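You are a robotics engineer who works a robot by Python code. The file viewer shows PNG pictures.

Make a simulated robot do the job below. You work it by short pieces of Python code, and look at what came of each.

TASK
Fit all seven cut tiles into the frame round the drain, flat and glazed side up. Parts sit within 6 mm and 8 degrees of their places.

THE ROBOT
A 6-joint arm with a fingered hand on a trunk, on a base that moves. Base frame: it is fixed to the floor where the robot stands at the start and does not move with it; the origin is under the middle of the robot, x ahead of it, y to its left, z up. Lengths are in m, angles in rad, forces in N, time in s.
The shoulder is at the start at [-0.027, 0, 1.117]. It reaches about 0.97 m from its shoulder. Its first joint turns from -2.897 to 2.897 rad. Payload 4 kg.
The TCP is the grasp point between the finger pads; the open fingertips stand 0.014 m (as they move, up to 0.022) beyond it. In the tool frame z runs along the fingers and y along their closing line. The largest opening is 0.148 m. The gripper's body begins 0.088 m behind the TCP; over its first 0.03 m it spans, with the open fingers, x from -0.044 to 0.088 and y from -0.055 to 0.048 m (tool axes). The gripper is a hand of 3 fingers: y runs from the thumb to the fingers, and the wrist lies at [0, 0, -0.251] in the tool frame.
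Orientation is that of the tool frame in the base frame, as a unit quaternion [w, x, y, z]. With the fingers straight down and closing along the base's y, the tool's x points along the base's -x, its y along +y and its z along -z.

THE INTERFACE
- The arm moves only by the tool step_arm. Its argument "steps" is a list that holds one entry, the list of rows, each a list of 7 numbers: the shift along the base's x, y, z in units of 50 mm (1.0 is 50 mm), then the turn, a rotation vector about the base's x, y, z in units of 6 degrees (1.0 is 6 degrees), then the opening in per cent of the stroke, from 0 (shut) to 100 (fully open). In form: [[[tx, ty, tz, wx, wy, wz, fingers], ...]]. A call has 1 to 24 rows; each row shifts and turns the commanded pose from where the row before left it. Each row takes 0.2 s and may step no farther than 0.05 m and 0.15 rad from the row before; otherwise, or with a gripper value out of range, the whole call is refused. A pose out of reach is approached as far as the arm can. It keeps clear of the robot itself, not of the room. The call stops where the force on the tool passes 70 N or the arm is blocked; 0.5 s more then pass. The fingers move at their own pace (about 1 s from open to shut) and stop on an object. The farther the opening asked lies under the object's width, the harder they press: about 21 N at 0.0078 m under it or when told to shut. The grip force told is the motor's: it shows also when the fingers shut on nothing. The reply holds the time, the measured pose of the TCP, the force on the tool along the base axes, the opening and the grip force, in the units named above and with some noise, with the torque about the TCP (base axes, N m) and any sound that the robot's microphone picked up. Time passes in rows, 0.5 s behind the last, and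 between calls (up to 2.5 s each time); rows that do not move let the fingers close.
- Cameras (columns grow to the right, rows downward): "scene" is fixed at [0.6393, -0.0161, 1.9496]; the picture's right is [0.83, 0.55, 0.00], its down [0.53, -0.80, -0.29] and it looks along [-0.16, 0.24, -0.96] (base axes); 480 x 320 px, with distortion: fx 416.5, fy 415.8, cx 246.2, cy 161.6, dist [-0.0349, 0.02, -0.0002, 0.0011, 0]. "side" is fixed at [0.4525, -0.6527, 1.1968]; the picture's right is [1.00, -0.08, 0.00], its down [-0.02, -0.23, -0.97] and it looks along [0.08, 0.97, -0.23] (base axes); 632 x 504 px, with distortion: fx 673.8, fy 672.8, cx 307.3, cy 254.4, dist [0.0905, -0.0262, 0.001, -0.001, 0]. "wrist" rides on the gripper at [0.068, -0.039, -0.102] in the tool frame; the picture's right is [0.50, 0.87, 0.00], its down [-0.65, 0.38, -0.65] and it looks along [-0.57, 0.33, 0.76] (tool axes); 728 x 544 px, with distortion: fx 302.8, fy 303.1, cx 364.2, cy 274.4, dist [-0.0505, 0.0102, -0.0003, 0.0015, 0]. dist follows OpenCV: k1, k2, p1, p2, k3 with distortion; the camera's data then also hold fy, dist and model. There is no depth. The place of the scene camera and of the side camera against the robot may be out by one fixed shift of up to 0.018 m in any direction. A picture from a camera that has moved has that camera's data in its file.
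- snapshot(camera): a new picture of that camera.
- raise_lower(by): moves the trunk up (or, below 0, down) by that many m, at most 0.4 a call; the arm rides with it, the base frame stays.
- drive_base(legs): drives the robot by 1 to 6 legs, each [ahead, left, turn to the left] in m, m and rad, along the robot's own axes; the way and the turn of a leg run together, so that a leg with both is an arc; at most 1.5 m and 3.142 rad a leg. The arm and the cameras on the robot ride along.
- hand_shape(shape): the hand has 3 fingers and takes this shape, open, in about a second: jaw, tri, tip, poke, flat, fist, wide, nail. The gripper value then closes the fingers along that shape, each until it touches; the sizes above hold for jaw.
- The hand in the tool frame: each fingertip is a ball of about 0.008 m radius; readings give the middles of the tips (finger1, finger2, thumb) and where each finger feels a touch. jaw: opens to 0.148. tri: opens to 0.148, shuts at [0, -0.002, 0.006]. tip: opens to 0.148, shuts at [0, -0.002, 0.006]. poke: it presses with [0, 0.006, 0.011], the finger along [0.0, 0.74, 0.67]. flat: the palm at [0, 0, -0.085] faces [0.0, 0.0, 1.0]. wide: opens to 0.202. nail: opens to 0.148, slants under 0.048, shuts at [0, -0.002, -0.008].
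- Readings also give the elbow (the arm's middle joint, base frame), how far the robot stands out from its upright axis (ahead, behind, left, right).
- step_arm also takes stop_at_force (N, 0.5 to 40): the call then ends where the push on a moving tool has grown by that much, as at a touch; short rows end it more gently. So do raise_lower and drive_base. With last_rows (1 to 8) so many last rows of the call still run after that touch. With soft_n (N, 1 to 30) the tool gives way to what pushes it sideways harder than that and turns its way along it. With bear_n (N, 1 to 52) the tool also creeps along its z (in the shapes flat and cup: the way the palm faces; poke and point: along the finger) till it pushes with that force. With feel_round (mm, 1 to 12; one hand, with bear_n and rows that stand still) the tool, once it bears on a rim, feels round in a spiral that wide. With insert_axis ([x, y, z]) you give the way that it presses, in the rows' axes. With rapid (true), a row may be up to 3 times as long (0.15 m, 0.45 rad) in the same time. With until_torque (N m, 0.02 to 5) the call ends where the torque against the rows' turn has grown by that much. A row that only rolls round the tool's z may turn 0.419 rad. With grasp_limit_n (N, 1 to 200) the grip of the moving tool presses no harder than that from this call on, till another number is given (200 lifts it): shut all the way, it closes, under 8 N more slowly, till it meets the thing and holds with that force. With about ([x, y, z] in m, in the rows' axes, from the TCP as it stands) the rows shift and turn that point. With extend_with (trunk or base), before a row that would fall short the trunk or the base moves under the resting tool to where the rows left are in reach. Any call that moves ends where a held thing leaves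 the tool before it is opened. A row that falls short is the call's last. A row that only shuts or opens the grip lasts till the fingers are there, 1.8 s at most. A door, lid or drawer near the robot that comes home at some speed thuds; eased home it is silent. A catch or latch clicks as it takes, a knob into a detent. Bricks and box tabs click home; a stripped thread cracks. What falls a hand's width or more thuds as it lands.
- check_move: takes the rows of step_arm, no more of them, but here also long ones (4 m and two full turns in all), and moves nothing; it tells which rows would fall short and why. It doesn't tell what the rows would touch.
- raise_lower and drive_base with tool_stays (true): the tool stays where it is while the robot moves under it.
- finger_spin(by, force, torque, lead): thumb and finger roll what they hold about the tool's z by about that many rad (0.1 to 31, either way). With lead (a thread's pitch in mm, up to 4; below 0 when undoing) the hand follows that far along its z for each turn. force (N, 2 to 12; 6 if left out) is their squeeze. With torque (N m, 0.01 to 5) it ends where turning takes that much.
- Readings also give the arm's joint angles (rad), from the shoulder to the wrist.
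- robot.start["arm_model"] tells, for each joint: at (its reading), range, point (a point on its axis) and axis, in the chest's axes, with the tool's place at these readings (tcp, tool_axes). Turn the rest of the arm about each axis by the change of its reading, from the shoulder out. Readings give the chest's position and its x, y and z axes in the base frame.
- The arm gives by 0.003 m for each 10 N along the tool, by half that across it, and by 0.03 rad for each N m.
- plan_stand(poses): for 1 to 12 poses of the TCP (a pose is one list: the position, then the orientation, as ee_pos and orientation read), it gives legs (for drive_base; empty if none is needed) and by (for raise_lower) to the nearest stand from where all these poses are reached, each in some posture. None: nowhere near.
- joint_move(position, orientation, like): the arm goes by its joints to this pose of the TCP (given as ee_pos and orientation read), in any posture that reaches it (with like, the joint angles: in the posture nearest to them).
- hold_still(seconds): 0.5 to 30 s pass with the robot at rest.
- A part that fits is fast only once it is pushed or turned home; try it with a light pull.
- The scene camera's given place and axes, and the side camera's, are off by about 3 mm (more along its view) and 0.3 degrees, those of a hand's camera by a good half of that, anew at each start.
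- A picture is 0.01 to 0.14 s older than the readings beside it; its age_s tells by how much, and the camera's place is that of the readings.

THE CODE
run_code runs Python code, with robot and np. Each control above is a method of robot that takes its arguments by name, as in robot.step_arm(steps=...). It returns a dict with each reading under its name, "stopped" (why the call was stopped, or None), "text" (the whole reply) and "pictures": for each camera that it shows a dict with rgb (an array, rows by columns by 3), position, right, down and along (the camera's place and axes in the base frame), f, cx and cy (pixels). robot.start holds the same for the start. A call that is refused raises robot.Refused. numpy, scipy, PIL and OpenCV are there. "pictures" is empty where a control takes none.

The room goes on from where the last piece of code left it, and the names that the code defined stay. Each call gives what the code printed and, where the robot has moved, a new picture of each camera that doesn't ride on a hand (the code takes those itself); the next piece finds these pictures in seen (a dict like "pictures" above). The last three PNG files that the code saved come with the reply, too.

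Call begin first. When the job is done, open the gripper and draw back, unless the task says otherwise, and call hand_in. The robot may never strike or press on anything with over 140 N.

Request:
begin()

```text
The code runs in /workdir/runs/start0.
t: 0.0
ee_pos: [0.371, -0.1756, 1.1384]
orientation: [0.0, 0.0, 1.0, 0.0]
ft_force: [0.2, -0.5, 0.1]
moment: [0.0, 0.01, -0.01]
gripper_width: 0.1478
gripper_force: 0.0
shape: jaw
fingertips: [[0.0705, 0.0408, 0.0062], [-0.0713, 0.0411, 0.0057], [-0.0002, -0.0818, 0.0059]]
joint angles: [0.457, 0.037, 0.0, 1.782, 0.066, 1.199, -2.049]
elbow: [0.0712, -0.0234, 1.4796]
trunk travel left (down, up): [-0.268, 0.049]
robot x, y, heading: [-0.0017, -0.0013, 0.001]
stands out: [0.453, 0.283, 0.358, 0.266]
chest position: [-0.0558, 0.0002, 1.1219]
chest axes: [[0.9902, 0.0, -0.1395], [0.0, 1.0, 0.0], [0.1395, 0.0, 0.9902]]
at 0 s; pictures: scene, side
```

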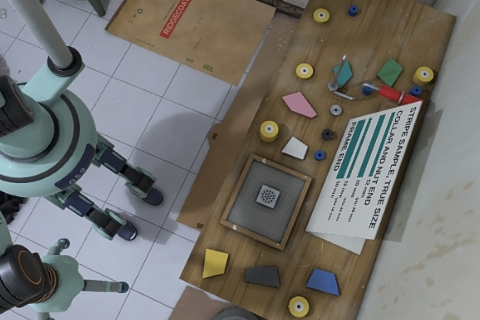

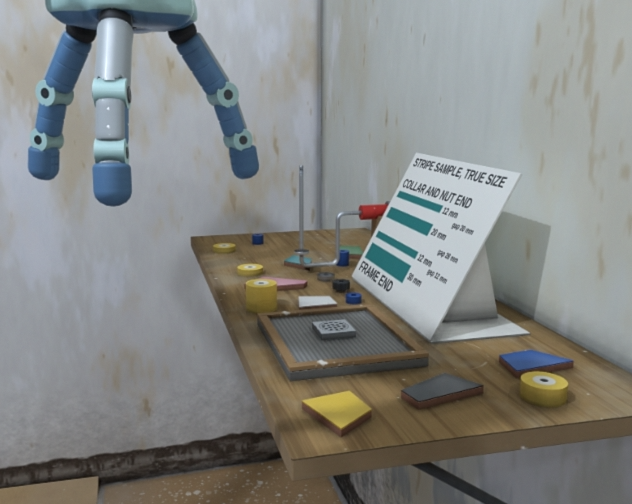

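```python
import cv2, numpy as np
from PIL import Image
print(robot.start.keys())
for k,v in robot.start['pictures'].items():
    print(k, {a:(b if a!='rgb' else b.shape) for a,b in v.items()})
print(robot.start['arm_model'])
def save(img,name,s=1,box=None):
    if box is not None:
        img=img[box[1]:box[3],box[0]:box[2]]
    if s!=1: img=cv2.resize(img,None,fx=s,fy=s,interpolation=cv2.INTER_CUBIC)
    Image.fromarray(np.ascontiguousarray(img)).save(name)
P=robot.start['pictures']
save(P['scene']['rgb'],'a.png',4,(170,0,480,320))
save(P['side']['rgb'],'b.png',3,(170,140,632,480))
r=robot.snapshot(camera='wrist')
print(r['text'])
print({a:(b if a!='rgb' else b.shape) for a,b in r['pictures']['wrist'].items()})
save(r['pictures']['wrist']['rgb'],'c.png',1.5)
```

```text
dict_keys(['stopped', 'text', 't', 'ee_pos', 'orientation', 'ft_force', 'moment', 'gripper_width', 'gripper_force', 'shape', 'fingertips', 'joint angles', 'elbow', 'trunk travel left (down, up)', 'robot x, y, heading', 'stands out', 'chest position', 'chest axes', 'pictures', 'arm_model'])
scene {'position': array([ 0.6393, -0.0161,  1.9496]), 'right': array([0.8324, 0.5542, 0.    ]), 'down': array([ 0.5297, -0.7956, -0.294 ]), 'along': array([-0.1629,  0.2447, -0.9558]), 'f': 416.5, 'cx': 246.2, 'cy': 161.6, 'fy': 415.8, 'dist': array([-0.0349,  0.02  , -0.0002,  0.0011,  0.    ]), 'model': 'radial', 'age_s': 0.102, 'rgb': (320, 480, 3)}
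wrist {'position': array([ 0.3015, -0.2147,  1.2412]), 'right': array([-4.998e-01,  8.661e-01,  4.000e-04]), 'down': array([0.6564, 0.3786, 0.6525]), 'along': array([ 0.565 ,  0.3264, -0.7578]), 'f': 302.8, 'cx': 364.2, 'cy': 274.4, 'fy': 303.1, 'dist': array([-0.0505,  0.0102, -0.0003,  0.0015,  0.    ]), 'model': 'radial', 'age_s': 0.029, 'rgb': (544, 728, 3)}
side {'position': array([ 0.4525, -0.6527,  1.1968]), 'right': array([ 0.9966, -0.0822,  0.    ]), 'down': array([-0.019 , -0.2304, -0.9729]), 'along': array([ 0.08  ,  0.9696, -0.2312]), 'f': 673.8, 'cx': 307.3, 'cy': 254.4, 'fy': 672.8, 'dist': array([ 0.0905, -0.0262,  0.001 , -0.001 ,  0.    ]), 'model': 'radial', 'age_s': 0.08, 'rgb': (504, 632, 3)}
{'at': [0.45815, 0.03595, 0.0, 1.78181, 0.0665, 1.19834, -2.04937], 'range': [[-2.86234, 2.86234], [-1.46608, 2.05949], [0.0, 0.0], [0.03491, 2.56563], [-2.86234, 2.86234], [-2.00713, 2.00713], [-3.00197, 3.00197]], 'point': [[0.03, 0.0, -0.1675], [0.03, 0.0, 0.0], [0.0336, -0.0018, 0.1122], [0.0762, -0.0228, 0.3728], [0.1807, -0.0743, 0.3826], [0.385, -0.1751, 0.3251], [0.3948, -0.1751, 0.2558]], 'axis': [[0.0, 0.0, -1.0], [0.4423, 0.8969, 0.0], [0.0, 0.0, 0.0], [0.4423, 0.8969, 0.0], [0.8696, -0.4288, -0.2445], [0.4559, 0.8877, 0.0644], [0.1399, 0.0, -0.9902]], 'slides': [False, False, False, False, False, False, False], 'tcp': [0.4201, -0.1751, 0.0769], 'tool_axes': [[-0.9902, -0.0002, -0.1399], [-0.0002, 1.0, -0.0001], [0.1399, 0.0, -0.9902]]}
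taken
{'position': array([ 0.3015, -0.2147,  1.2412]), 'right': array([-4.998e-01,  8.661e-01,  4.000e-04]), 'down': array([0.6564, 0.3786, 0.6525]), 'along': array([ 0.565 ,  0.3264, -0.7578]), 'f': 302.8, 'cx': 364.2, 'cy': 274.4, 'fy': 303.1, 'dist': array([-0.0505,  0.0102, -0.0003,  0.0015,  0.    ]), 'model': 'radial', 'age_s': 0.029, 'rgb': (544, 728, 3)}
at 0 s; pictures: a.png, b.png, c.png
```

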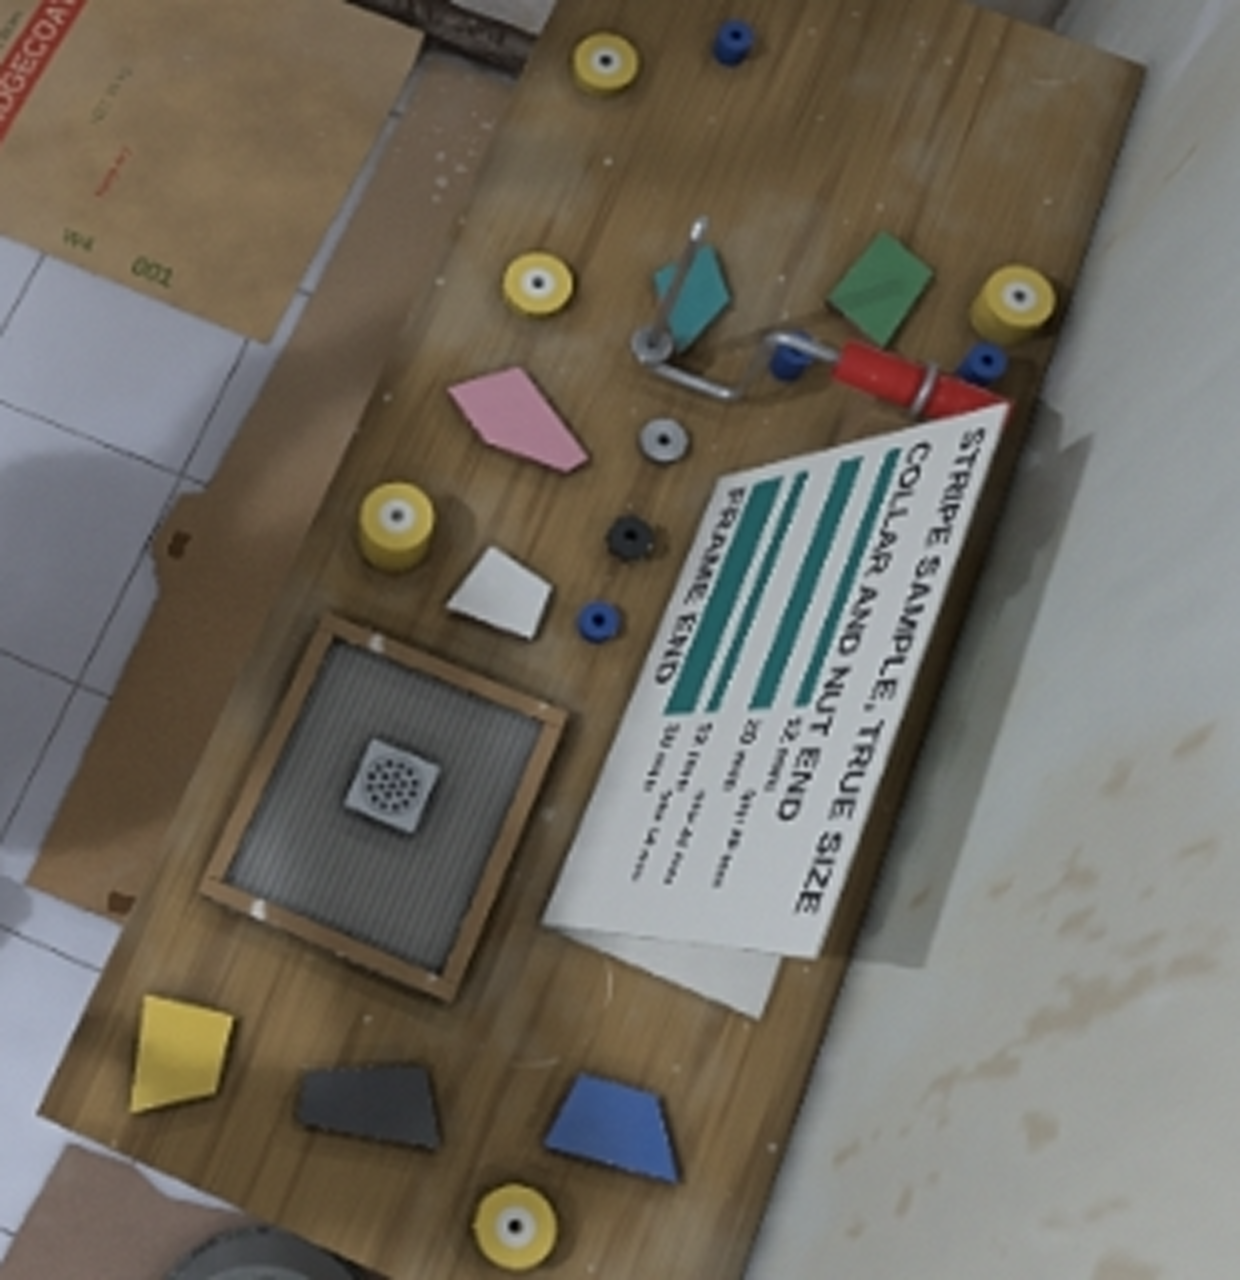

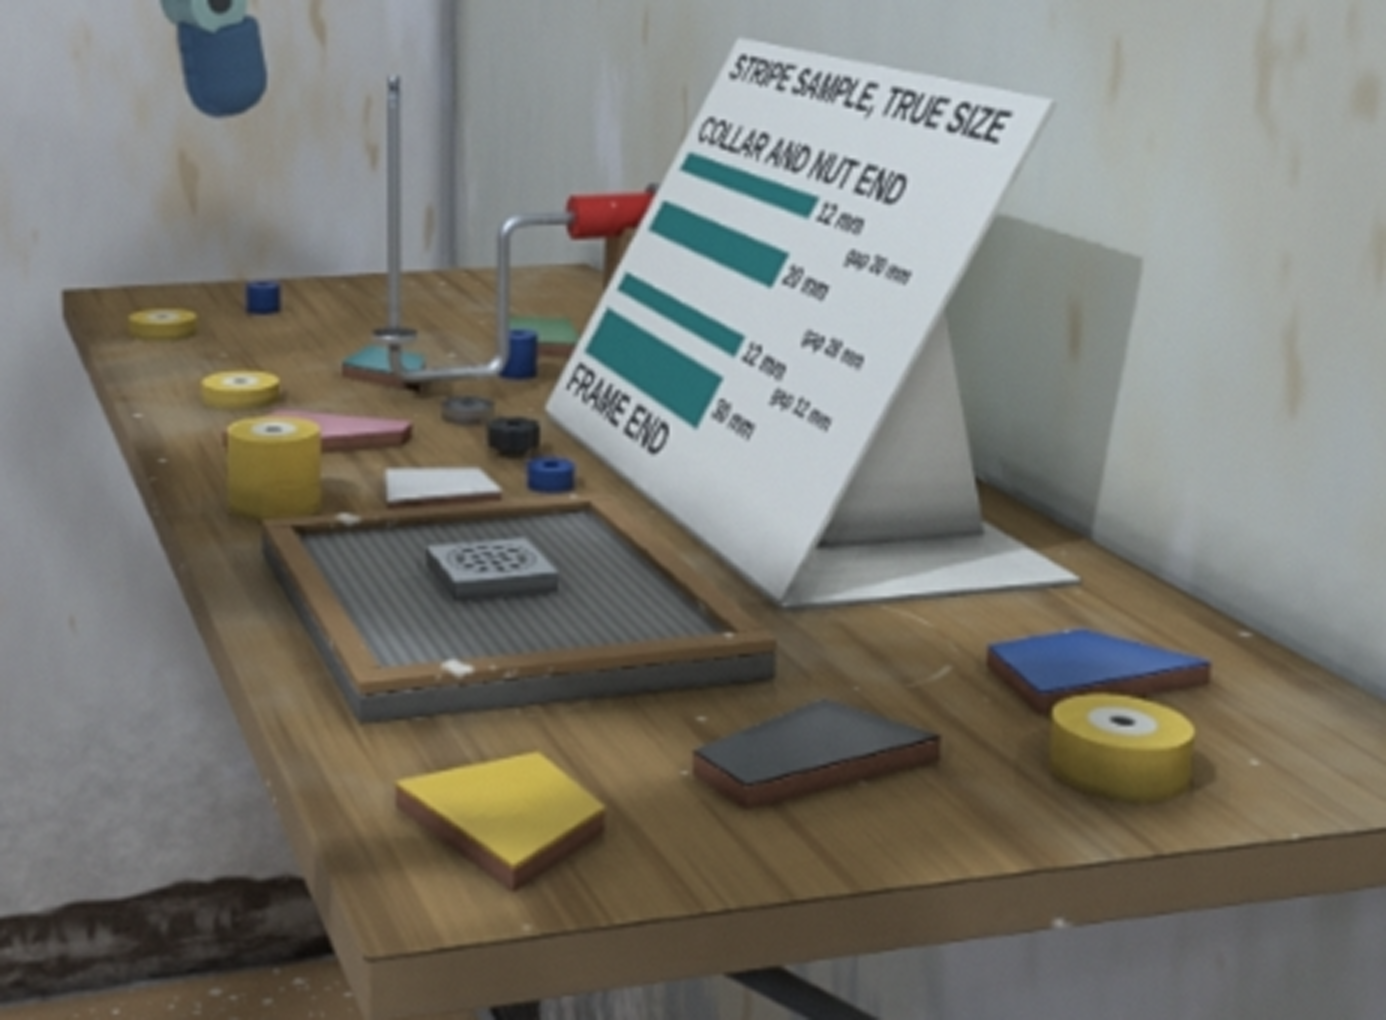

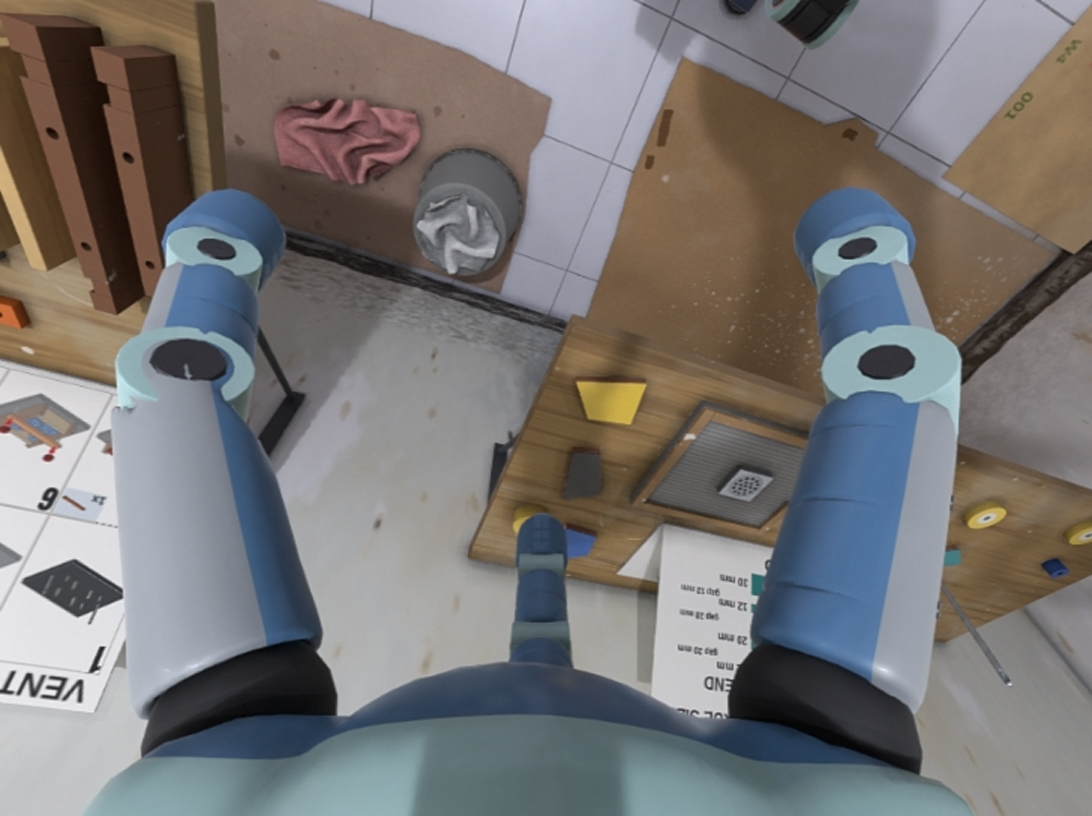

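```python
from scipy.spatial.transform import Rotation as Rot
from scipy.optimize import least_squares
def Kof(c): return np.array([[c['f'],0,c['cx']],[0,c['fy'],c['cy']],[0,0,1.]])
def Rof(c):
    R=np.array([c['right'],c['down'],c['along']],float)
    u,s,vt=np.linalg.svd(R); return u@vt
def rays(c,uv):
    uv=np.array(uv,float).reshape(-1,1,2)
    n=cv2.undistortPointsIter(uv,Kof(c),np.array(c['dist']),None,None,(cv2.TERM_CRITERIA_COUNT|cv2.TERM_CRITERIA_EPS,50,1e-9)).reshape(-1,2)
    d=np.c_[n,np.ones(len(n))]@Rof(c)
    return d/np.linalg.norm(d,axis=1)[:,None]
def onz(c,uv,z):
    d=rays(c,uv); p=np.array(c['position'])
    return p+d*((z-p[2])/d[:,2])[:,None]
def proj(c,X):
    X=np.array(X,float).reshape(-1,3)
    q=(X-np.array(c['position']))@Rof(c).T
    x=q[:,0]/q[:,2]; y=q[:,1]/q[:,2]
    k1,k2,p1,p2,k3=c['dist']
    r2=x*x+y*y; g=1+k1*r2+k2*r2*r2+k3*r2**3
    xd=x*g+2*p1*x*y+p2*(r2+2*x*x); yd=y*g+p1*(r2+2*y*y)+2*p2*x*y
    return np.c_[c['f']*xd+c['cx'],c['fy']*yd+c['cy']]
def tri(obs):
    A=np.zeros((3,3));b=np.zeros(3)
    for c,uv in obs:
        d=rays(c,uv)[0];M=np.eye(3)-np.outer(d,d);A+=M;b+=M@np.array(c['position'])
    X=np.linalg.solve(A,b)
    return X,[np.round(proj(c,X)[0]-uv,1) for c,uv in obs]
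sc=P['scene'];sd=P['side'];w0=r['pictures']['wrist']
A=lambda x,y:np.array([(x+.5)/4-.5+170,(y+.5)/4-.5])
B=lambda x,y:np.array([(x+.5)/3-.5+170,(y+.5)/3-.5+140])
C=lambda x,y:np.array([(x+.5)/1.5-.5,(y+.5)/1.5-.5])
for n,o in dict(tablecorner=[(sc,A(40,1112)),(sd,B(366,958)),(w0,C(573,316))],
   drain=[(sc,A(392,785)),(sd,B(492,558)),(w0,C(747,485))],
   yel=[(sc,A(132,1112)),(sd,B(514,868)),(w0,C(576,379))],
   frame=[(sc,A(203,888)),(sd,B(360,685)),(w0,C(704,402))],
   rodtop=[(sc,A(701,222)),(sd,B(393,76)),(w0,C(1009,684))],
   signtop=[(sc,A(818,957)),(sd,B(1054,100))],
   signtop2=[(sc,A(1008,403)),(sd,B(738,38))],
   signbot=[(sc,A(544,921)),(sd,B(781,603))],
   signbot2=[(sc,A(718,478)),(sd,B(547,410))],
   handle=[(sc,A(840,365)),(sd,B(572,217))],
   yroll=[(sc,A(397,516)),(sd,B(274,430))],
   ).items():
    print(n,tri(o), tri(o[:2])[0])
```

```text
tablecorner (array([ 0.48025763, -0.08569883,  0.86107665]), [array([-1. , -1.1]), array([-4.9,  6.3]), array([-2. ,  6.5])]) [ 0.48481455 -0.08611578  0.86740817]
drain (array([0.55494997, 0.21061434, 0.88622352]), [array([-0.2, -0.7]), array([-3.5,  3.2]), array([-2.1,  3.4])]) [0.55805893 0.20775415 0.89183652]
yel (array([ 0.53139765, -0.05162771,  0.87303268]), [array([-0.2, -1.2]), array([-3.9,  4. ]), array([-2.5,  3.8])]) [ 0.53444432 -0.05361874  0.87823996]
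frame (array([0.48858644, 0.08542369, 0.87727248]), [array([-1. , -0.2]), array([-3.5,  5.8]), array([-0.4,  5.9])]) [0.49234979 0.08556776 0.88434741]
rodtop (array([0.53763218, 0.56667167, 1.06636248]), [array([-0., -0.]), array([-1.9,  3.4]), array([0.5, 4.3])]) [0.53962899 0.56191651 1.07314925]
signtop (array([0.80269863, 0.20936771, 1.0952222 ]), [array([0.3, 0.3]), array([-0.7,  0. ])]) [0.80269863 0.20936771 1.0952222 ]
signtop2 (array([0.74406874, 0.54256195, 1.09545312]), [array([0.3, 0.3]), array([-0.5, -0. ])]) [0.74406874 0.54256195 1.09545312]
signbot (array([0.68664015, 0.19050884, 0.8731072 ]), [array([0.3, 0.4]), array([-0.9, -0.1])]) [0.68664015 0.19050884 0.8731072 ]
signbot2 (array([0.62868048, 0.52140519, 0.87449892]), [array([0.6, 0.6]), array([-1.3, -0.2])]) [0.62868048 0.52140519 0.87449892]
handle (array([0.65410817, 0.58048575, 0.98244431]), [array([-0.1, -0.1]), array([0.2, 0. ])]) [0.65410817 0.58048575 0.98244431]
yroll (array([0.46268614, 0.3601413 , 0.91115436]), [array([0.3, 0.3]), array([-0.7, -0.1])]) [0.46268614 0.3601413  0.91115436]
at 0 s; pictures: none, as the robot has not moved
```

```python
rough={}
for n,p in dict(yellow=(182,1050),grey=(372,1104),blue=(615,1130),white=(505,595),pink=(515,418),teal=(695,295),green=(882,285),drain=(392,785),
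    yr1=(397,516),yr2=(538,283),yr3=(515,1227),tblA=(40,1112),tblB=(1145,67),tblC=(555,0),tblD=(750,1270)).items():
    rough[n]=onz(sc,A(*p),0.876)[0]-np.array([0.004,0,0.005]); print(n,rough[n].round(3))
def q2R(q): return Rot.from_quat([q[1],q[2],q[3],q[0]])
def R2q(R):
    q=R.as_quat(); return [q[3],q[0],q[1],q[2]]
R0=q2R([0,0,1,0])
def Rdown(yaw): return Rot.from_euler('z',yaw,degrees=True)*R0
for n in ['yellow','grey','blue','white','pink','teal','green','drain']:
    p=rough[n].copy()
    print(n, robot.plan_stand(poses=[list(map(float,p))+list(map(float,R2q(Rdown(0))))]))
print(robot.plan_stand(poses=[list(map(float,rough[n]))+list(map(float,R2q(Rdown(0)))) for n in ['yellow','grey','blue','white','pink','teal','green','drain']]))
```

```text
yellow [ 0.534 -0.005  0.871]
grey [0.651 0.033 0.871]
blue [0.786 0.104 0.871]
white [0.544 0.365 0.871]
pink [0.481 0.482 0.871]
teal [0.538 0.637 0.871]
green [0.647 0.72  0.871]
drain [0.552 0.211 0.871]
yr1 [0.452 0.373 0.871]
yr2 [0.438 0.582 0.871]
yr3 [0.764 0.021 0.871]
tblA [ 0.482 -0.086  0.871]
tblB [0.727 1.    0.871]
tblC [0.322 0.8   0.871]
tblD [0.896 0.078 0.871]
yellow {'stopped': None, 'text': 'legs: []\nby: 0.0', 'legs': [], 'by': 0.0, 'pictures': {}}
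grey {'stopped': None, 'text': 'legs: [[0.15, 0.0, 0.0]]\nby: 0.0', 'legs': [[0.15, 0.0, 0.0]], 'by': 0.0, 'pictures': {}}
blue {'stopped': None, 'text': 'legs: [[0.3, -0.075, 0.0]]\nby: 0.0', 'legs': [[0.3, -0.075, 0.0]], 'by': 0.0, 'pictures': {}}
white {'stopped': None, 'text': 'legs: [[0.075, 0.075, 0.0]]\nby: 0.0', 'legs': [[0.075, 0.075, 0.0]], 'by': 0.0, 'pictures': {}}
pink {'stopped': None, 'text': 'legs: [[0.075, 0.15, 0.0]]\nby: 0.0', 'legs': [[0.075, 0.15, 0.0]], 'by': 0.0, 'pictures': {}}
teal {'stopped': None, 'text': 'legs: [[0.075, 0.375, 0.0]]\nby: 0.0', 'legs': [[0.075, 0.375, 0.0]], 'by': 0.0, 'pictures': {}}
green {'stopped': None, 'text': 'legs: [[0.075, 0.525, 0.0], [0.0, 0.0, 0.262]]\nby: 0.0', 'legs': [[0.075, 0.525, 0.0], [0.0, 0.0, 0.262]], 'by': 0.0, 'pictures': {}}
drain {'stopped': None, 'text': 'legs: [[0.075, 0.0, 0.0]]\nby: 0.0', 'legs': [[0.075, 0.0, 0.0]], 'by': 0.0, 'pictures': {}}
{'stopped': None, 'text': 'legs: None\nby: None', 'legs': None, 'by': None, 'pictures': {}}
at 0 s; pictures: scene, side
```

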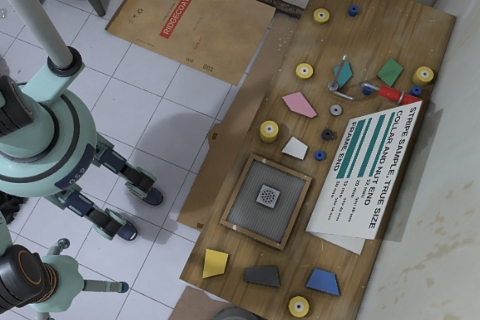

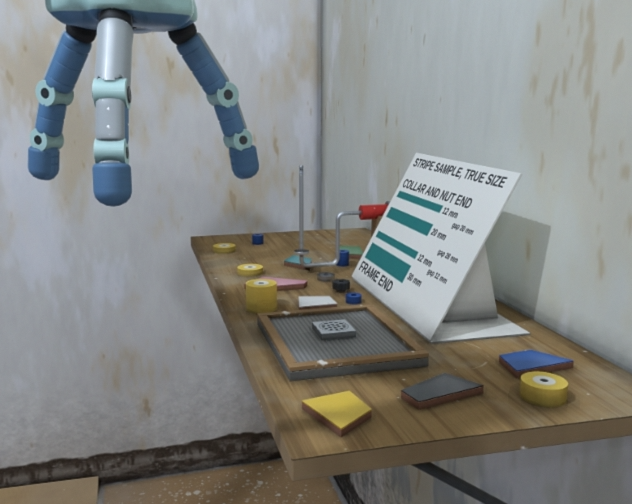

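```python
S={'last':robot.start,'grip':100}
def upd(r):
    if 'ee_pos' in r: S['last']=r
    return r
def pose():
    r=S['last']; return np.array(r['ee_pos']),q2R(r['orientation'])
def brief(r=None):
    r=r or S['last']
    p=np.array(r['ee_pos']);R=q2R(r['orientation']);e=(R*R0.inv()).as_euler('zyx',degrees=True)
    print('t',r['t'],'p',p.round(4),'ypr',e.round(1),'F',r['ft_force'],'w',r['gripper_width'],'gf',r['gripper_force'],'J',np.round(r['joint angles'],2).tolist(),'stop',r['stopped'])
def mkrows(dp,dr,g,step=0.03,astep=0.12,nmin=1):
    n=max(nmin,int(np.ceil(np.linalg.norm(dp)/step)),int(np.ceil(np.linalg.norm(dr)/astep)))
    return [[*map(float,dp/n/0.05),*map(float,np.degrees(dr)/n/6),float(g)] for i in range(n)]
for i in range(6):
    r=upd(robot.hold_still(seconds=0.5)); brief()
    w=robot.snapshot(camera='wrist')['pictures']['wrist']; print(w['position'],w['along'],r['robot x, y, heading'])
print(r['text'])
print(robot.check_move(steps=[[[ (0.53-0.371)/0.05,(0.2+0.1756)/0.05,0,0,0,0,100]]])['text'])
```

```text
t 0.5 p [ 0.371  -0.1756  1.1383] ypr [ 0.  0. -0.] F [-0.3, 0.6, -0.1] w 0.1478 gf 0.0 J [0.46, 0.04, 0.0, 1.78, 0.07, 1.2, -2.05] stop None
[ 0.3015 -0.2147  1.2411] [ 0.5648  0.3265 -0.7579] [-0.0017, -0.0013, 0.001]
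t 1.0 p [ 0.371  -0.1756  1.1384] ypr [ 0.  0. -0.] F [-1.2, -0.6, -0.1] w 0.1478 gf 0.0 J [0.46, 0.04, 0.0, 1.78, 0.07, 1.2, -2.05] stop None
[ 0.3015 -0.2147  1.2412] [ 0.5649  0.3264 -0.7578] [-0.0017, -0.0013, 0.001]
t 1.5 p [ 0.371  -0.1756  1.1384] ypr [ 0.  0. -0.] F [0.6, -0.1, 0.7] w 0.1478 gf 0.0 J [0.46, 0.04, 0.0, 1.78, 0.07, 1.2, -2.05] stop None
[ 0.3015 -0.2147  1.2412] [ 0.5649  0.3264 -0.7578] [-0.0017, -0.0013, 0.001]
t 2.0 p [ 0.371  -0.1756  1.1384] ypr [ 0.  0. -0.] F [0.2, -1.0, -0.2] w 0.1478 gf 0.0 J [0.46, 0.04, 0.0, 1.78, 0.07, 1.2, -2.05] stop None
[ 0.3015 -0.2147  1.2412] [ 0.5649  0.3264 -0.7578] [-0.0017, -0.0013, 0.001]
t 2.5 p [ 0.371  -0.1756  1.1384] ypr [ 0.  0. -0.] F [0.5, -0.2, 0.4] w 0.1478 gf 0.0 J [0.46, 0.04, 0.0, 1.78, 0.07, 1.2, -2.05] stop None
[ 0.3015 -0.2147  1.2412] [ 0.5649  0.3264 -0.7578] [-0.0017, -0.0013, 0.001]
t 3.1 p [ 0.371  -0.1756  1.1384] ypr [ 0.  0. -0.] F [0.3, 0.1, -0.3] w 0.1478 gf 0.2 J [0.46, 0.04, 0.0, 1.78, 0.07, 1.2, -2.05] stop None
[ 0.3015 -0.2147  1.2412] [ 0.5649  0.3264 -0.7578] [-0.0017, -0.0013, 0.001]
t: 3.1
ee_pos: [0.371, -0.1756, 1.1384]
orientation: [0.0, 0.0, 1.0, 0.0]
ft_force: [0.3, 0.1, -0.3]
mean force: [0.33, 0.03, 0.09]
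moment: [-0.01, 0.01, -0.03]
gripper_width: 0.1478
gripper_force: 0.2
shape: jaw
fingertips: [[0.0705, 0.0408, 0.0062], [-0.0713, 0.0411, 0.0057], [-0.0002, -0.0818, 0.0059]]
joint angles: [0.457, 0.037, 0.0, 1.782, 0.066, 1.199, -2.049]
elbow: [0.0712, -0.0234, 1.4796]
trunk travel left (down, up): [-0.268, 0.049]
robot x, y, heading: [-0.0017, -0.0013, 0.001]
stands out: [0.453, 0.283, 0.358, 0.266]
chest position: [-0.0557, 0.0002, 1.1219]
chest axes: [[0.9902, 0.0, -0.1396], [0.0, 1.0, 0.0], [0.1396, 0.0, 0.9902]]
every row is in reach
fingertips at the last pose, as now bent (base frame): [[0.458, 0.241, 1.133], [0.6, 0.242, 1.133], [0.53, 0.119, 1.133]]
at 3 s; pictures: scene, side
```

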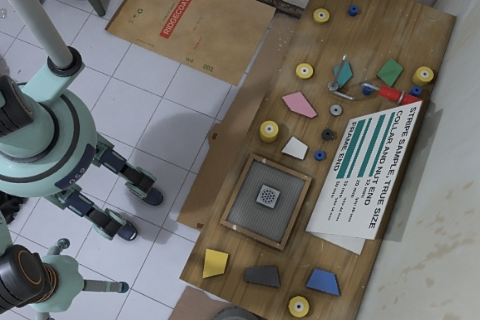

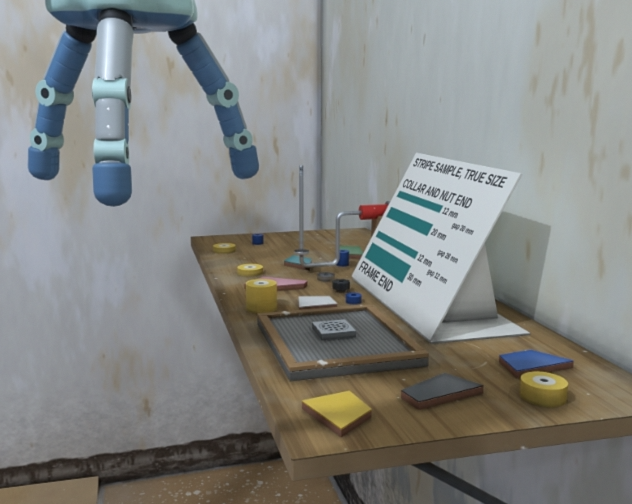

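```python
def move(p=None,R=None,g=None,step=0.03,astep=0.12,check=True,fix=0,quiet=False,**kw):
    if g is None: g=S['grip']
    for it in range(1+fix):
        p0,Rc=pose()
        pt=p0 if p is None else np.array(p,float); Rt=Rc if R is None else R
        dp=pt-p0; dr=(Rt*Rc.inv()).as_rotvec()
        if it>0 and np.linalg.norm(dp)<0.0004 and np.linalg.norm(dr)<0.004: break
        if check and it==0:
            t=robot.check_move(steps=[mkrows(dp,dr,g,max(0.04,np.linalg.norm(dp)/20),max(0.14,np.linalg.norm(dr)/20))])['text']
            if not t.startswith('every row'):
                print('CHECK:',t); return None
        rows=mkrows(dp,dr,g,step,astep)
        for i in range(0,len(rows),24):
            r=upd(robot.step_arm(steps=[rows[i:i+24]],**kw)); S['grip']=g
            if r['stopped']:
                print('STOPPED',r['stopped']); brief(); return r
    if not quiet: brief()
    return r
V=[]
def snap(tag='',keep=True,wait=0.5):
    if wait: upd(robot.hold_still(seconds=wait))
    c=robot.snapshot(camera='wrist')['pictures']['wrist']
    c=dict(c); c['tag']=tag; c['ee']=pose(); c['rd']={k:v for k,v in S['last'].items() if k not in('pictures','text')}
    if keep: V.append(c)
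    return c
move([0.50,0.13,1.138],Rdown(0))
c=snap('f0'); save(c['rgb'],'a.png',1.5)
```

```text
t 5.9 p [0.4998 0.1311 1.1386] ypr [ 0.   0.1 -0.1] F [0.6, -0.4, -0.1] w 0.1478 gf 0.2 J [-0.26, 0.32, 0.0, 1.36, -0.04, 1.33, -1.3] stop None
at 6 s; pictures: scene, side, a.png
```

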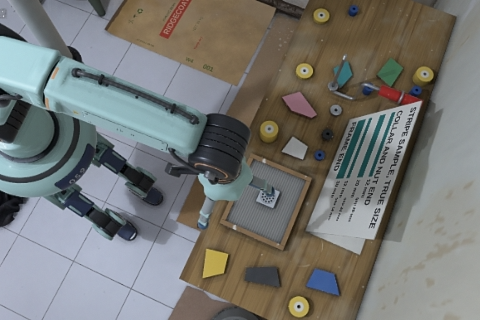

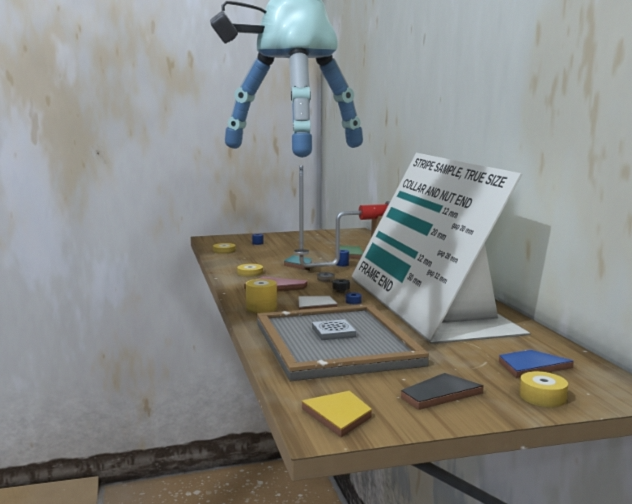

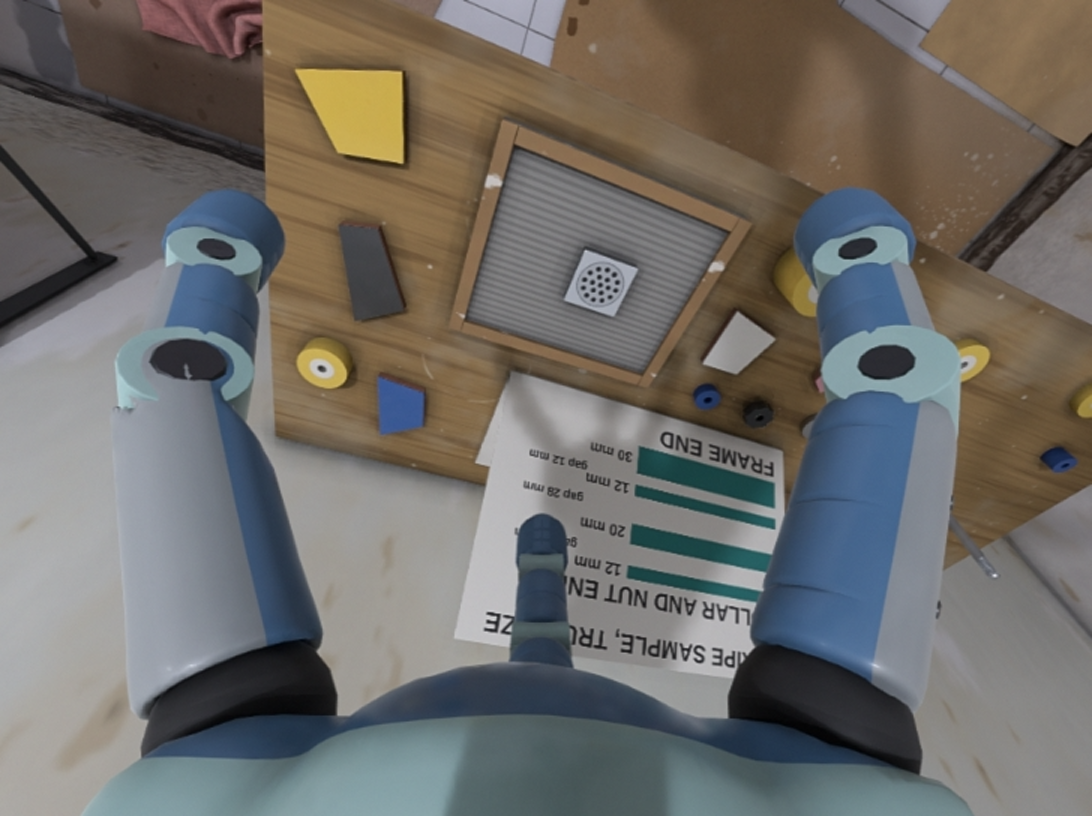

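```python
move([0.545,0.21,1.06],Rdown(0)); c1=snap('f1')
move([0.55,0.20,1.0],Rdown(-30)); c2=snap('f2')
move([0.53,0.20,1.03],Rdown(60)); c3=snap('f3')
save(c1['rgb'],'a.png',1.5);save(c2['rgb'],'b.png',1.5);save(c3['rgb'],'c.png',1.5)
```

```text
t 7.8 p [0.5469 0.2095 1.0619] ypr [ 0.   0.1 -0.1] F [0.5, 0.0, -0.1] w 0.1478 gf 0.0 J [-0.37, 0.57, 0.0, 1.18, -0.05, 1.26, -1.19] stop None
t 9.7 p [0.5488 0.2004 0.9996] ypr [-30.4   0.1   0. ] F [-0.7, -0.2, -0.3] w 0.1478 gf 0.0 J [-0.35, 0.62, 0.0, 1.27, -0.05, 1.12, -0.67] stop None
t 13.4 p [0.5296 0.1999 1.0278] ypr [60.4 -0.   0.2] F [0.4, -0.8, -0.4] w 0.1478 gf 0.0 J [-0.36, 0.54, 0.0, 1.34, -0.05, 1.14, -2.24] stop None
at 14 s; pictures: scene, side, a.png, b.png, c.png
```

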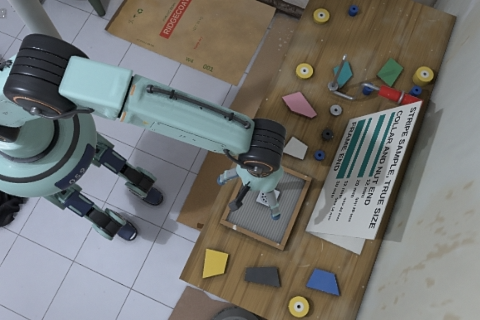

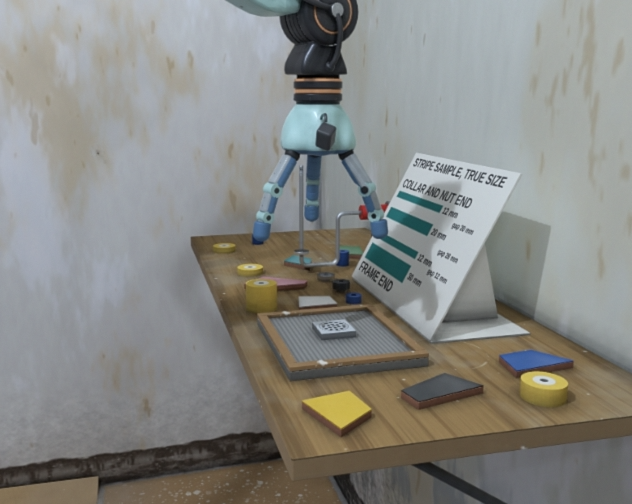

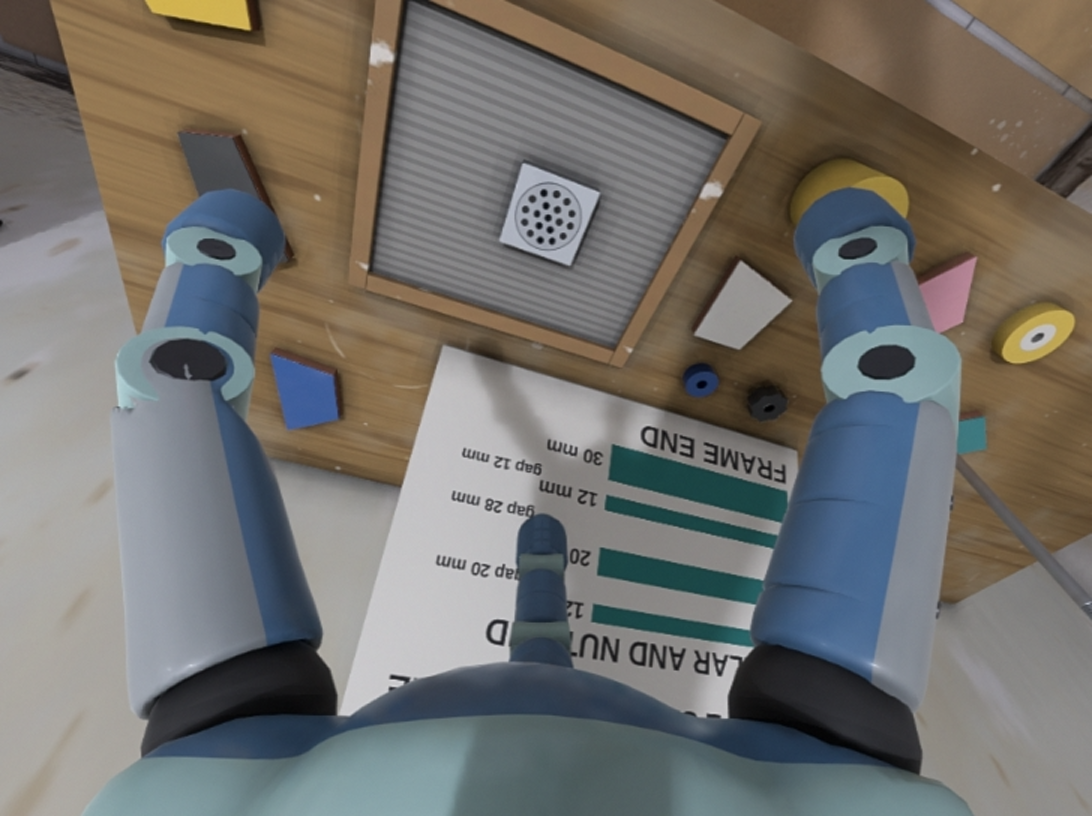

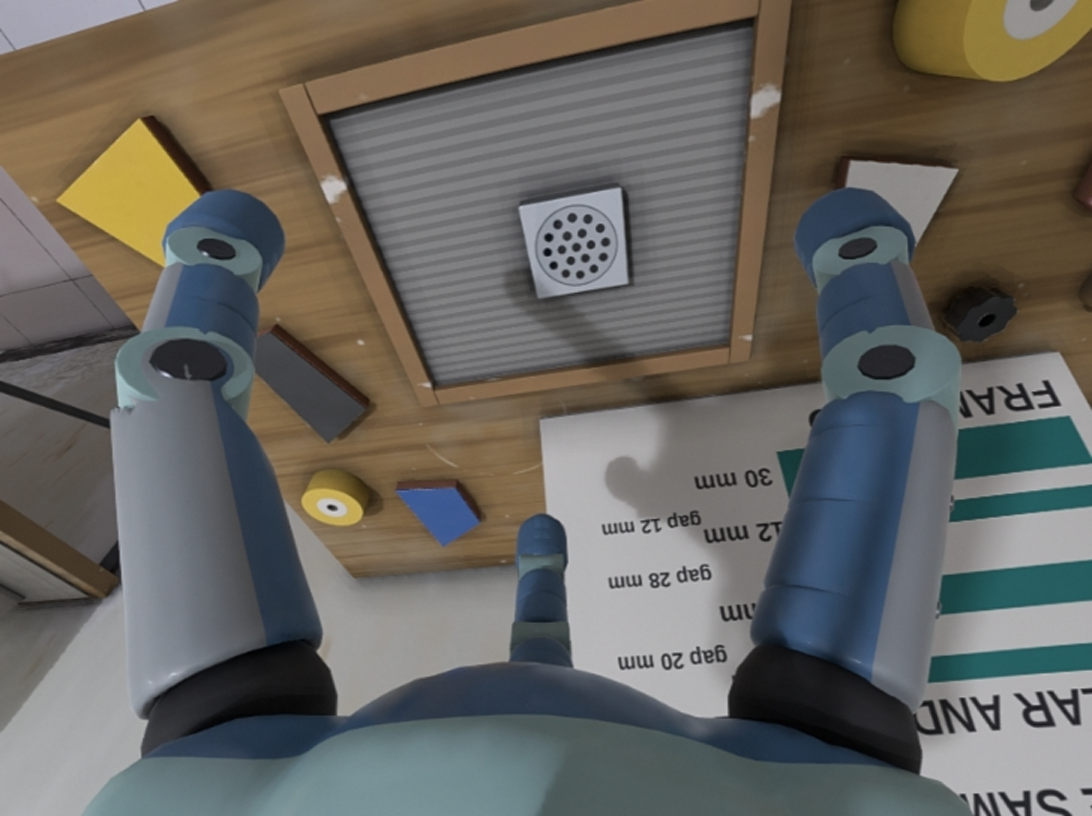

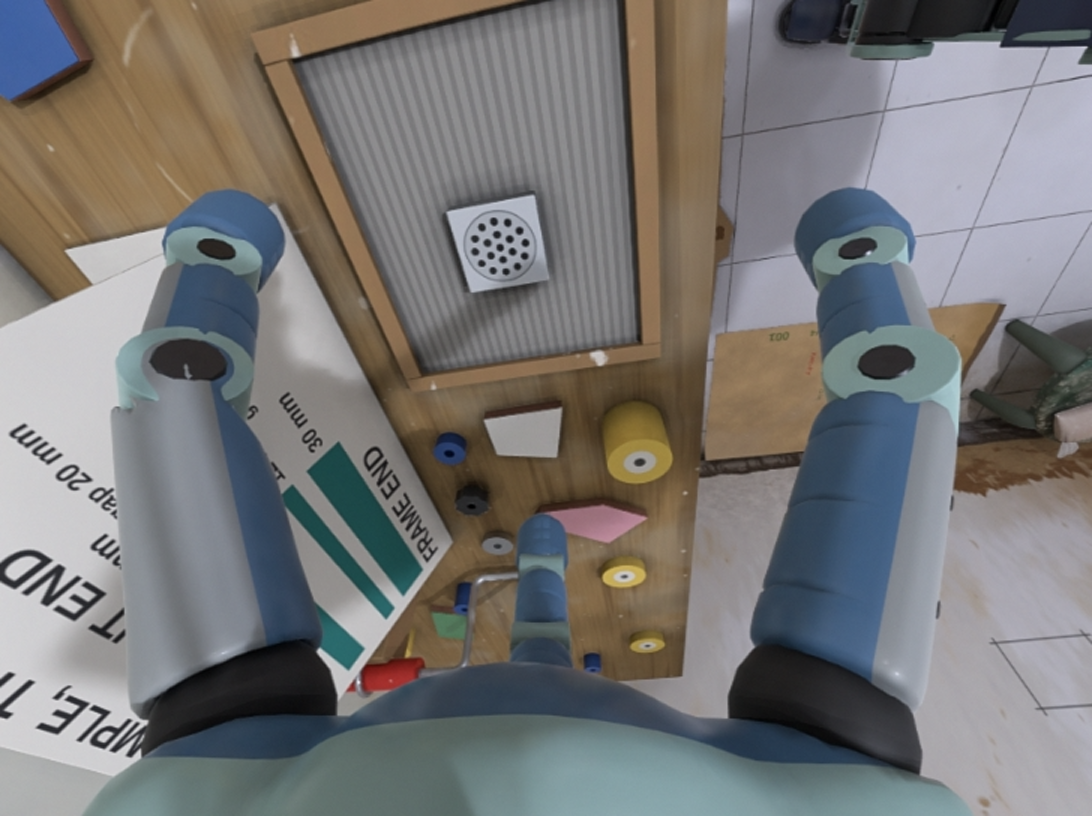

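```python
move([0.535,0.19,0.96],Rdown(20)); c4=snap('f4')
move([0.53,0.19,1.02],Rdown(-75)); c5=snap('f5')
move([0.53,0.19,1.03],Rdown(-125)); c6=snap('f6')
move([0.52,0.19,1.02],Rdown(-200)); c7=snap('f7')
move([0.535,0.20,0.96],Rdown(-160)); c8=snap('f8')
def mont(imgs,ncol=2):
    h=max(i.shape[0] for i in imgs);w=max(i.shape[1] for i in imgs)
    nr=(len(imgs)+ncol-1)//ncol
    M=np.zeros((nr*h,ncol*w,3),np.uint8)
    for k,i in enumerate(imgs): M[k//ncol*h:k//ncol*h+i.shape[0],k%ncol*w:k%ncol*w+i.shape[1]]=i
    return M
save(mont([c['rgb'] for c in (c4,c5,c6,c7,c8)]),'a.png')
```

```text
t 15.5 p [0.5354 0.1898 0.9625] ypr [19.6  0.1  0.1] F [0.1, 0.3, 0.2] w 0.1478 gf 0.0 J [-0.34, 0.61, 0.0, 1.4, -0.05, 1.0, -1.55] stop None
t 19.2 p [0.5305 0.19   1.0179] ypr [-75.   -0.1  -0.2] F [-0.2, -0.5, 0.2] w 0.1478 gf 0.0 J [-0.35, 0.54, 0.0, 1.36, -0.06, 1.11, 0.11] stop None
t 21.6 p [0.5294 0.1897 1.0301] ypr [-1.251e+02 -6.000e-01 -1.000e-01] F [0.4, -0.3, 0.4] w 0.1478 gf 0.1 J [-0.35, 0.52, 0.0, 1.36, -0.06, 1.13, 0.98] stop None
t 24.6 p [0.5199 0.1899 1.0193] ypr [ 1.599e+02 -1.000e-01  5.000e-01] F [-1.3, -0.1, 0.0] w 0.1478 gf 0.0 J [-0.35, 0.5, 0.0, 1.41, -0.04, 1.09, 2.29] stop None
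t 26.6 p [0.536  0.2005 0.9598] ypr [-1.6e+02  1.0e-01 -1.0e-01] F [0.1, 0.1, -0.2] w 0.1478 gf 0.0 J [-0.35, 0.63, 0.0, 1.38, -0.06, 1.01, 1.6] stop None
at 27 s; pictures: scene, side, a.png
```

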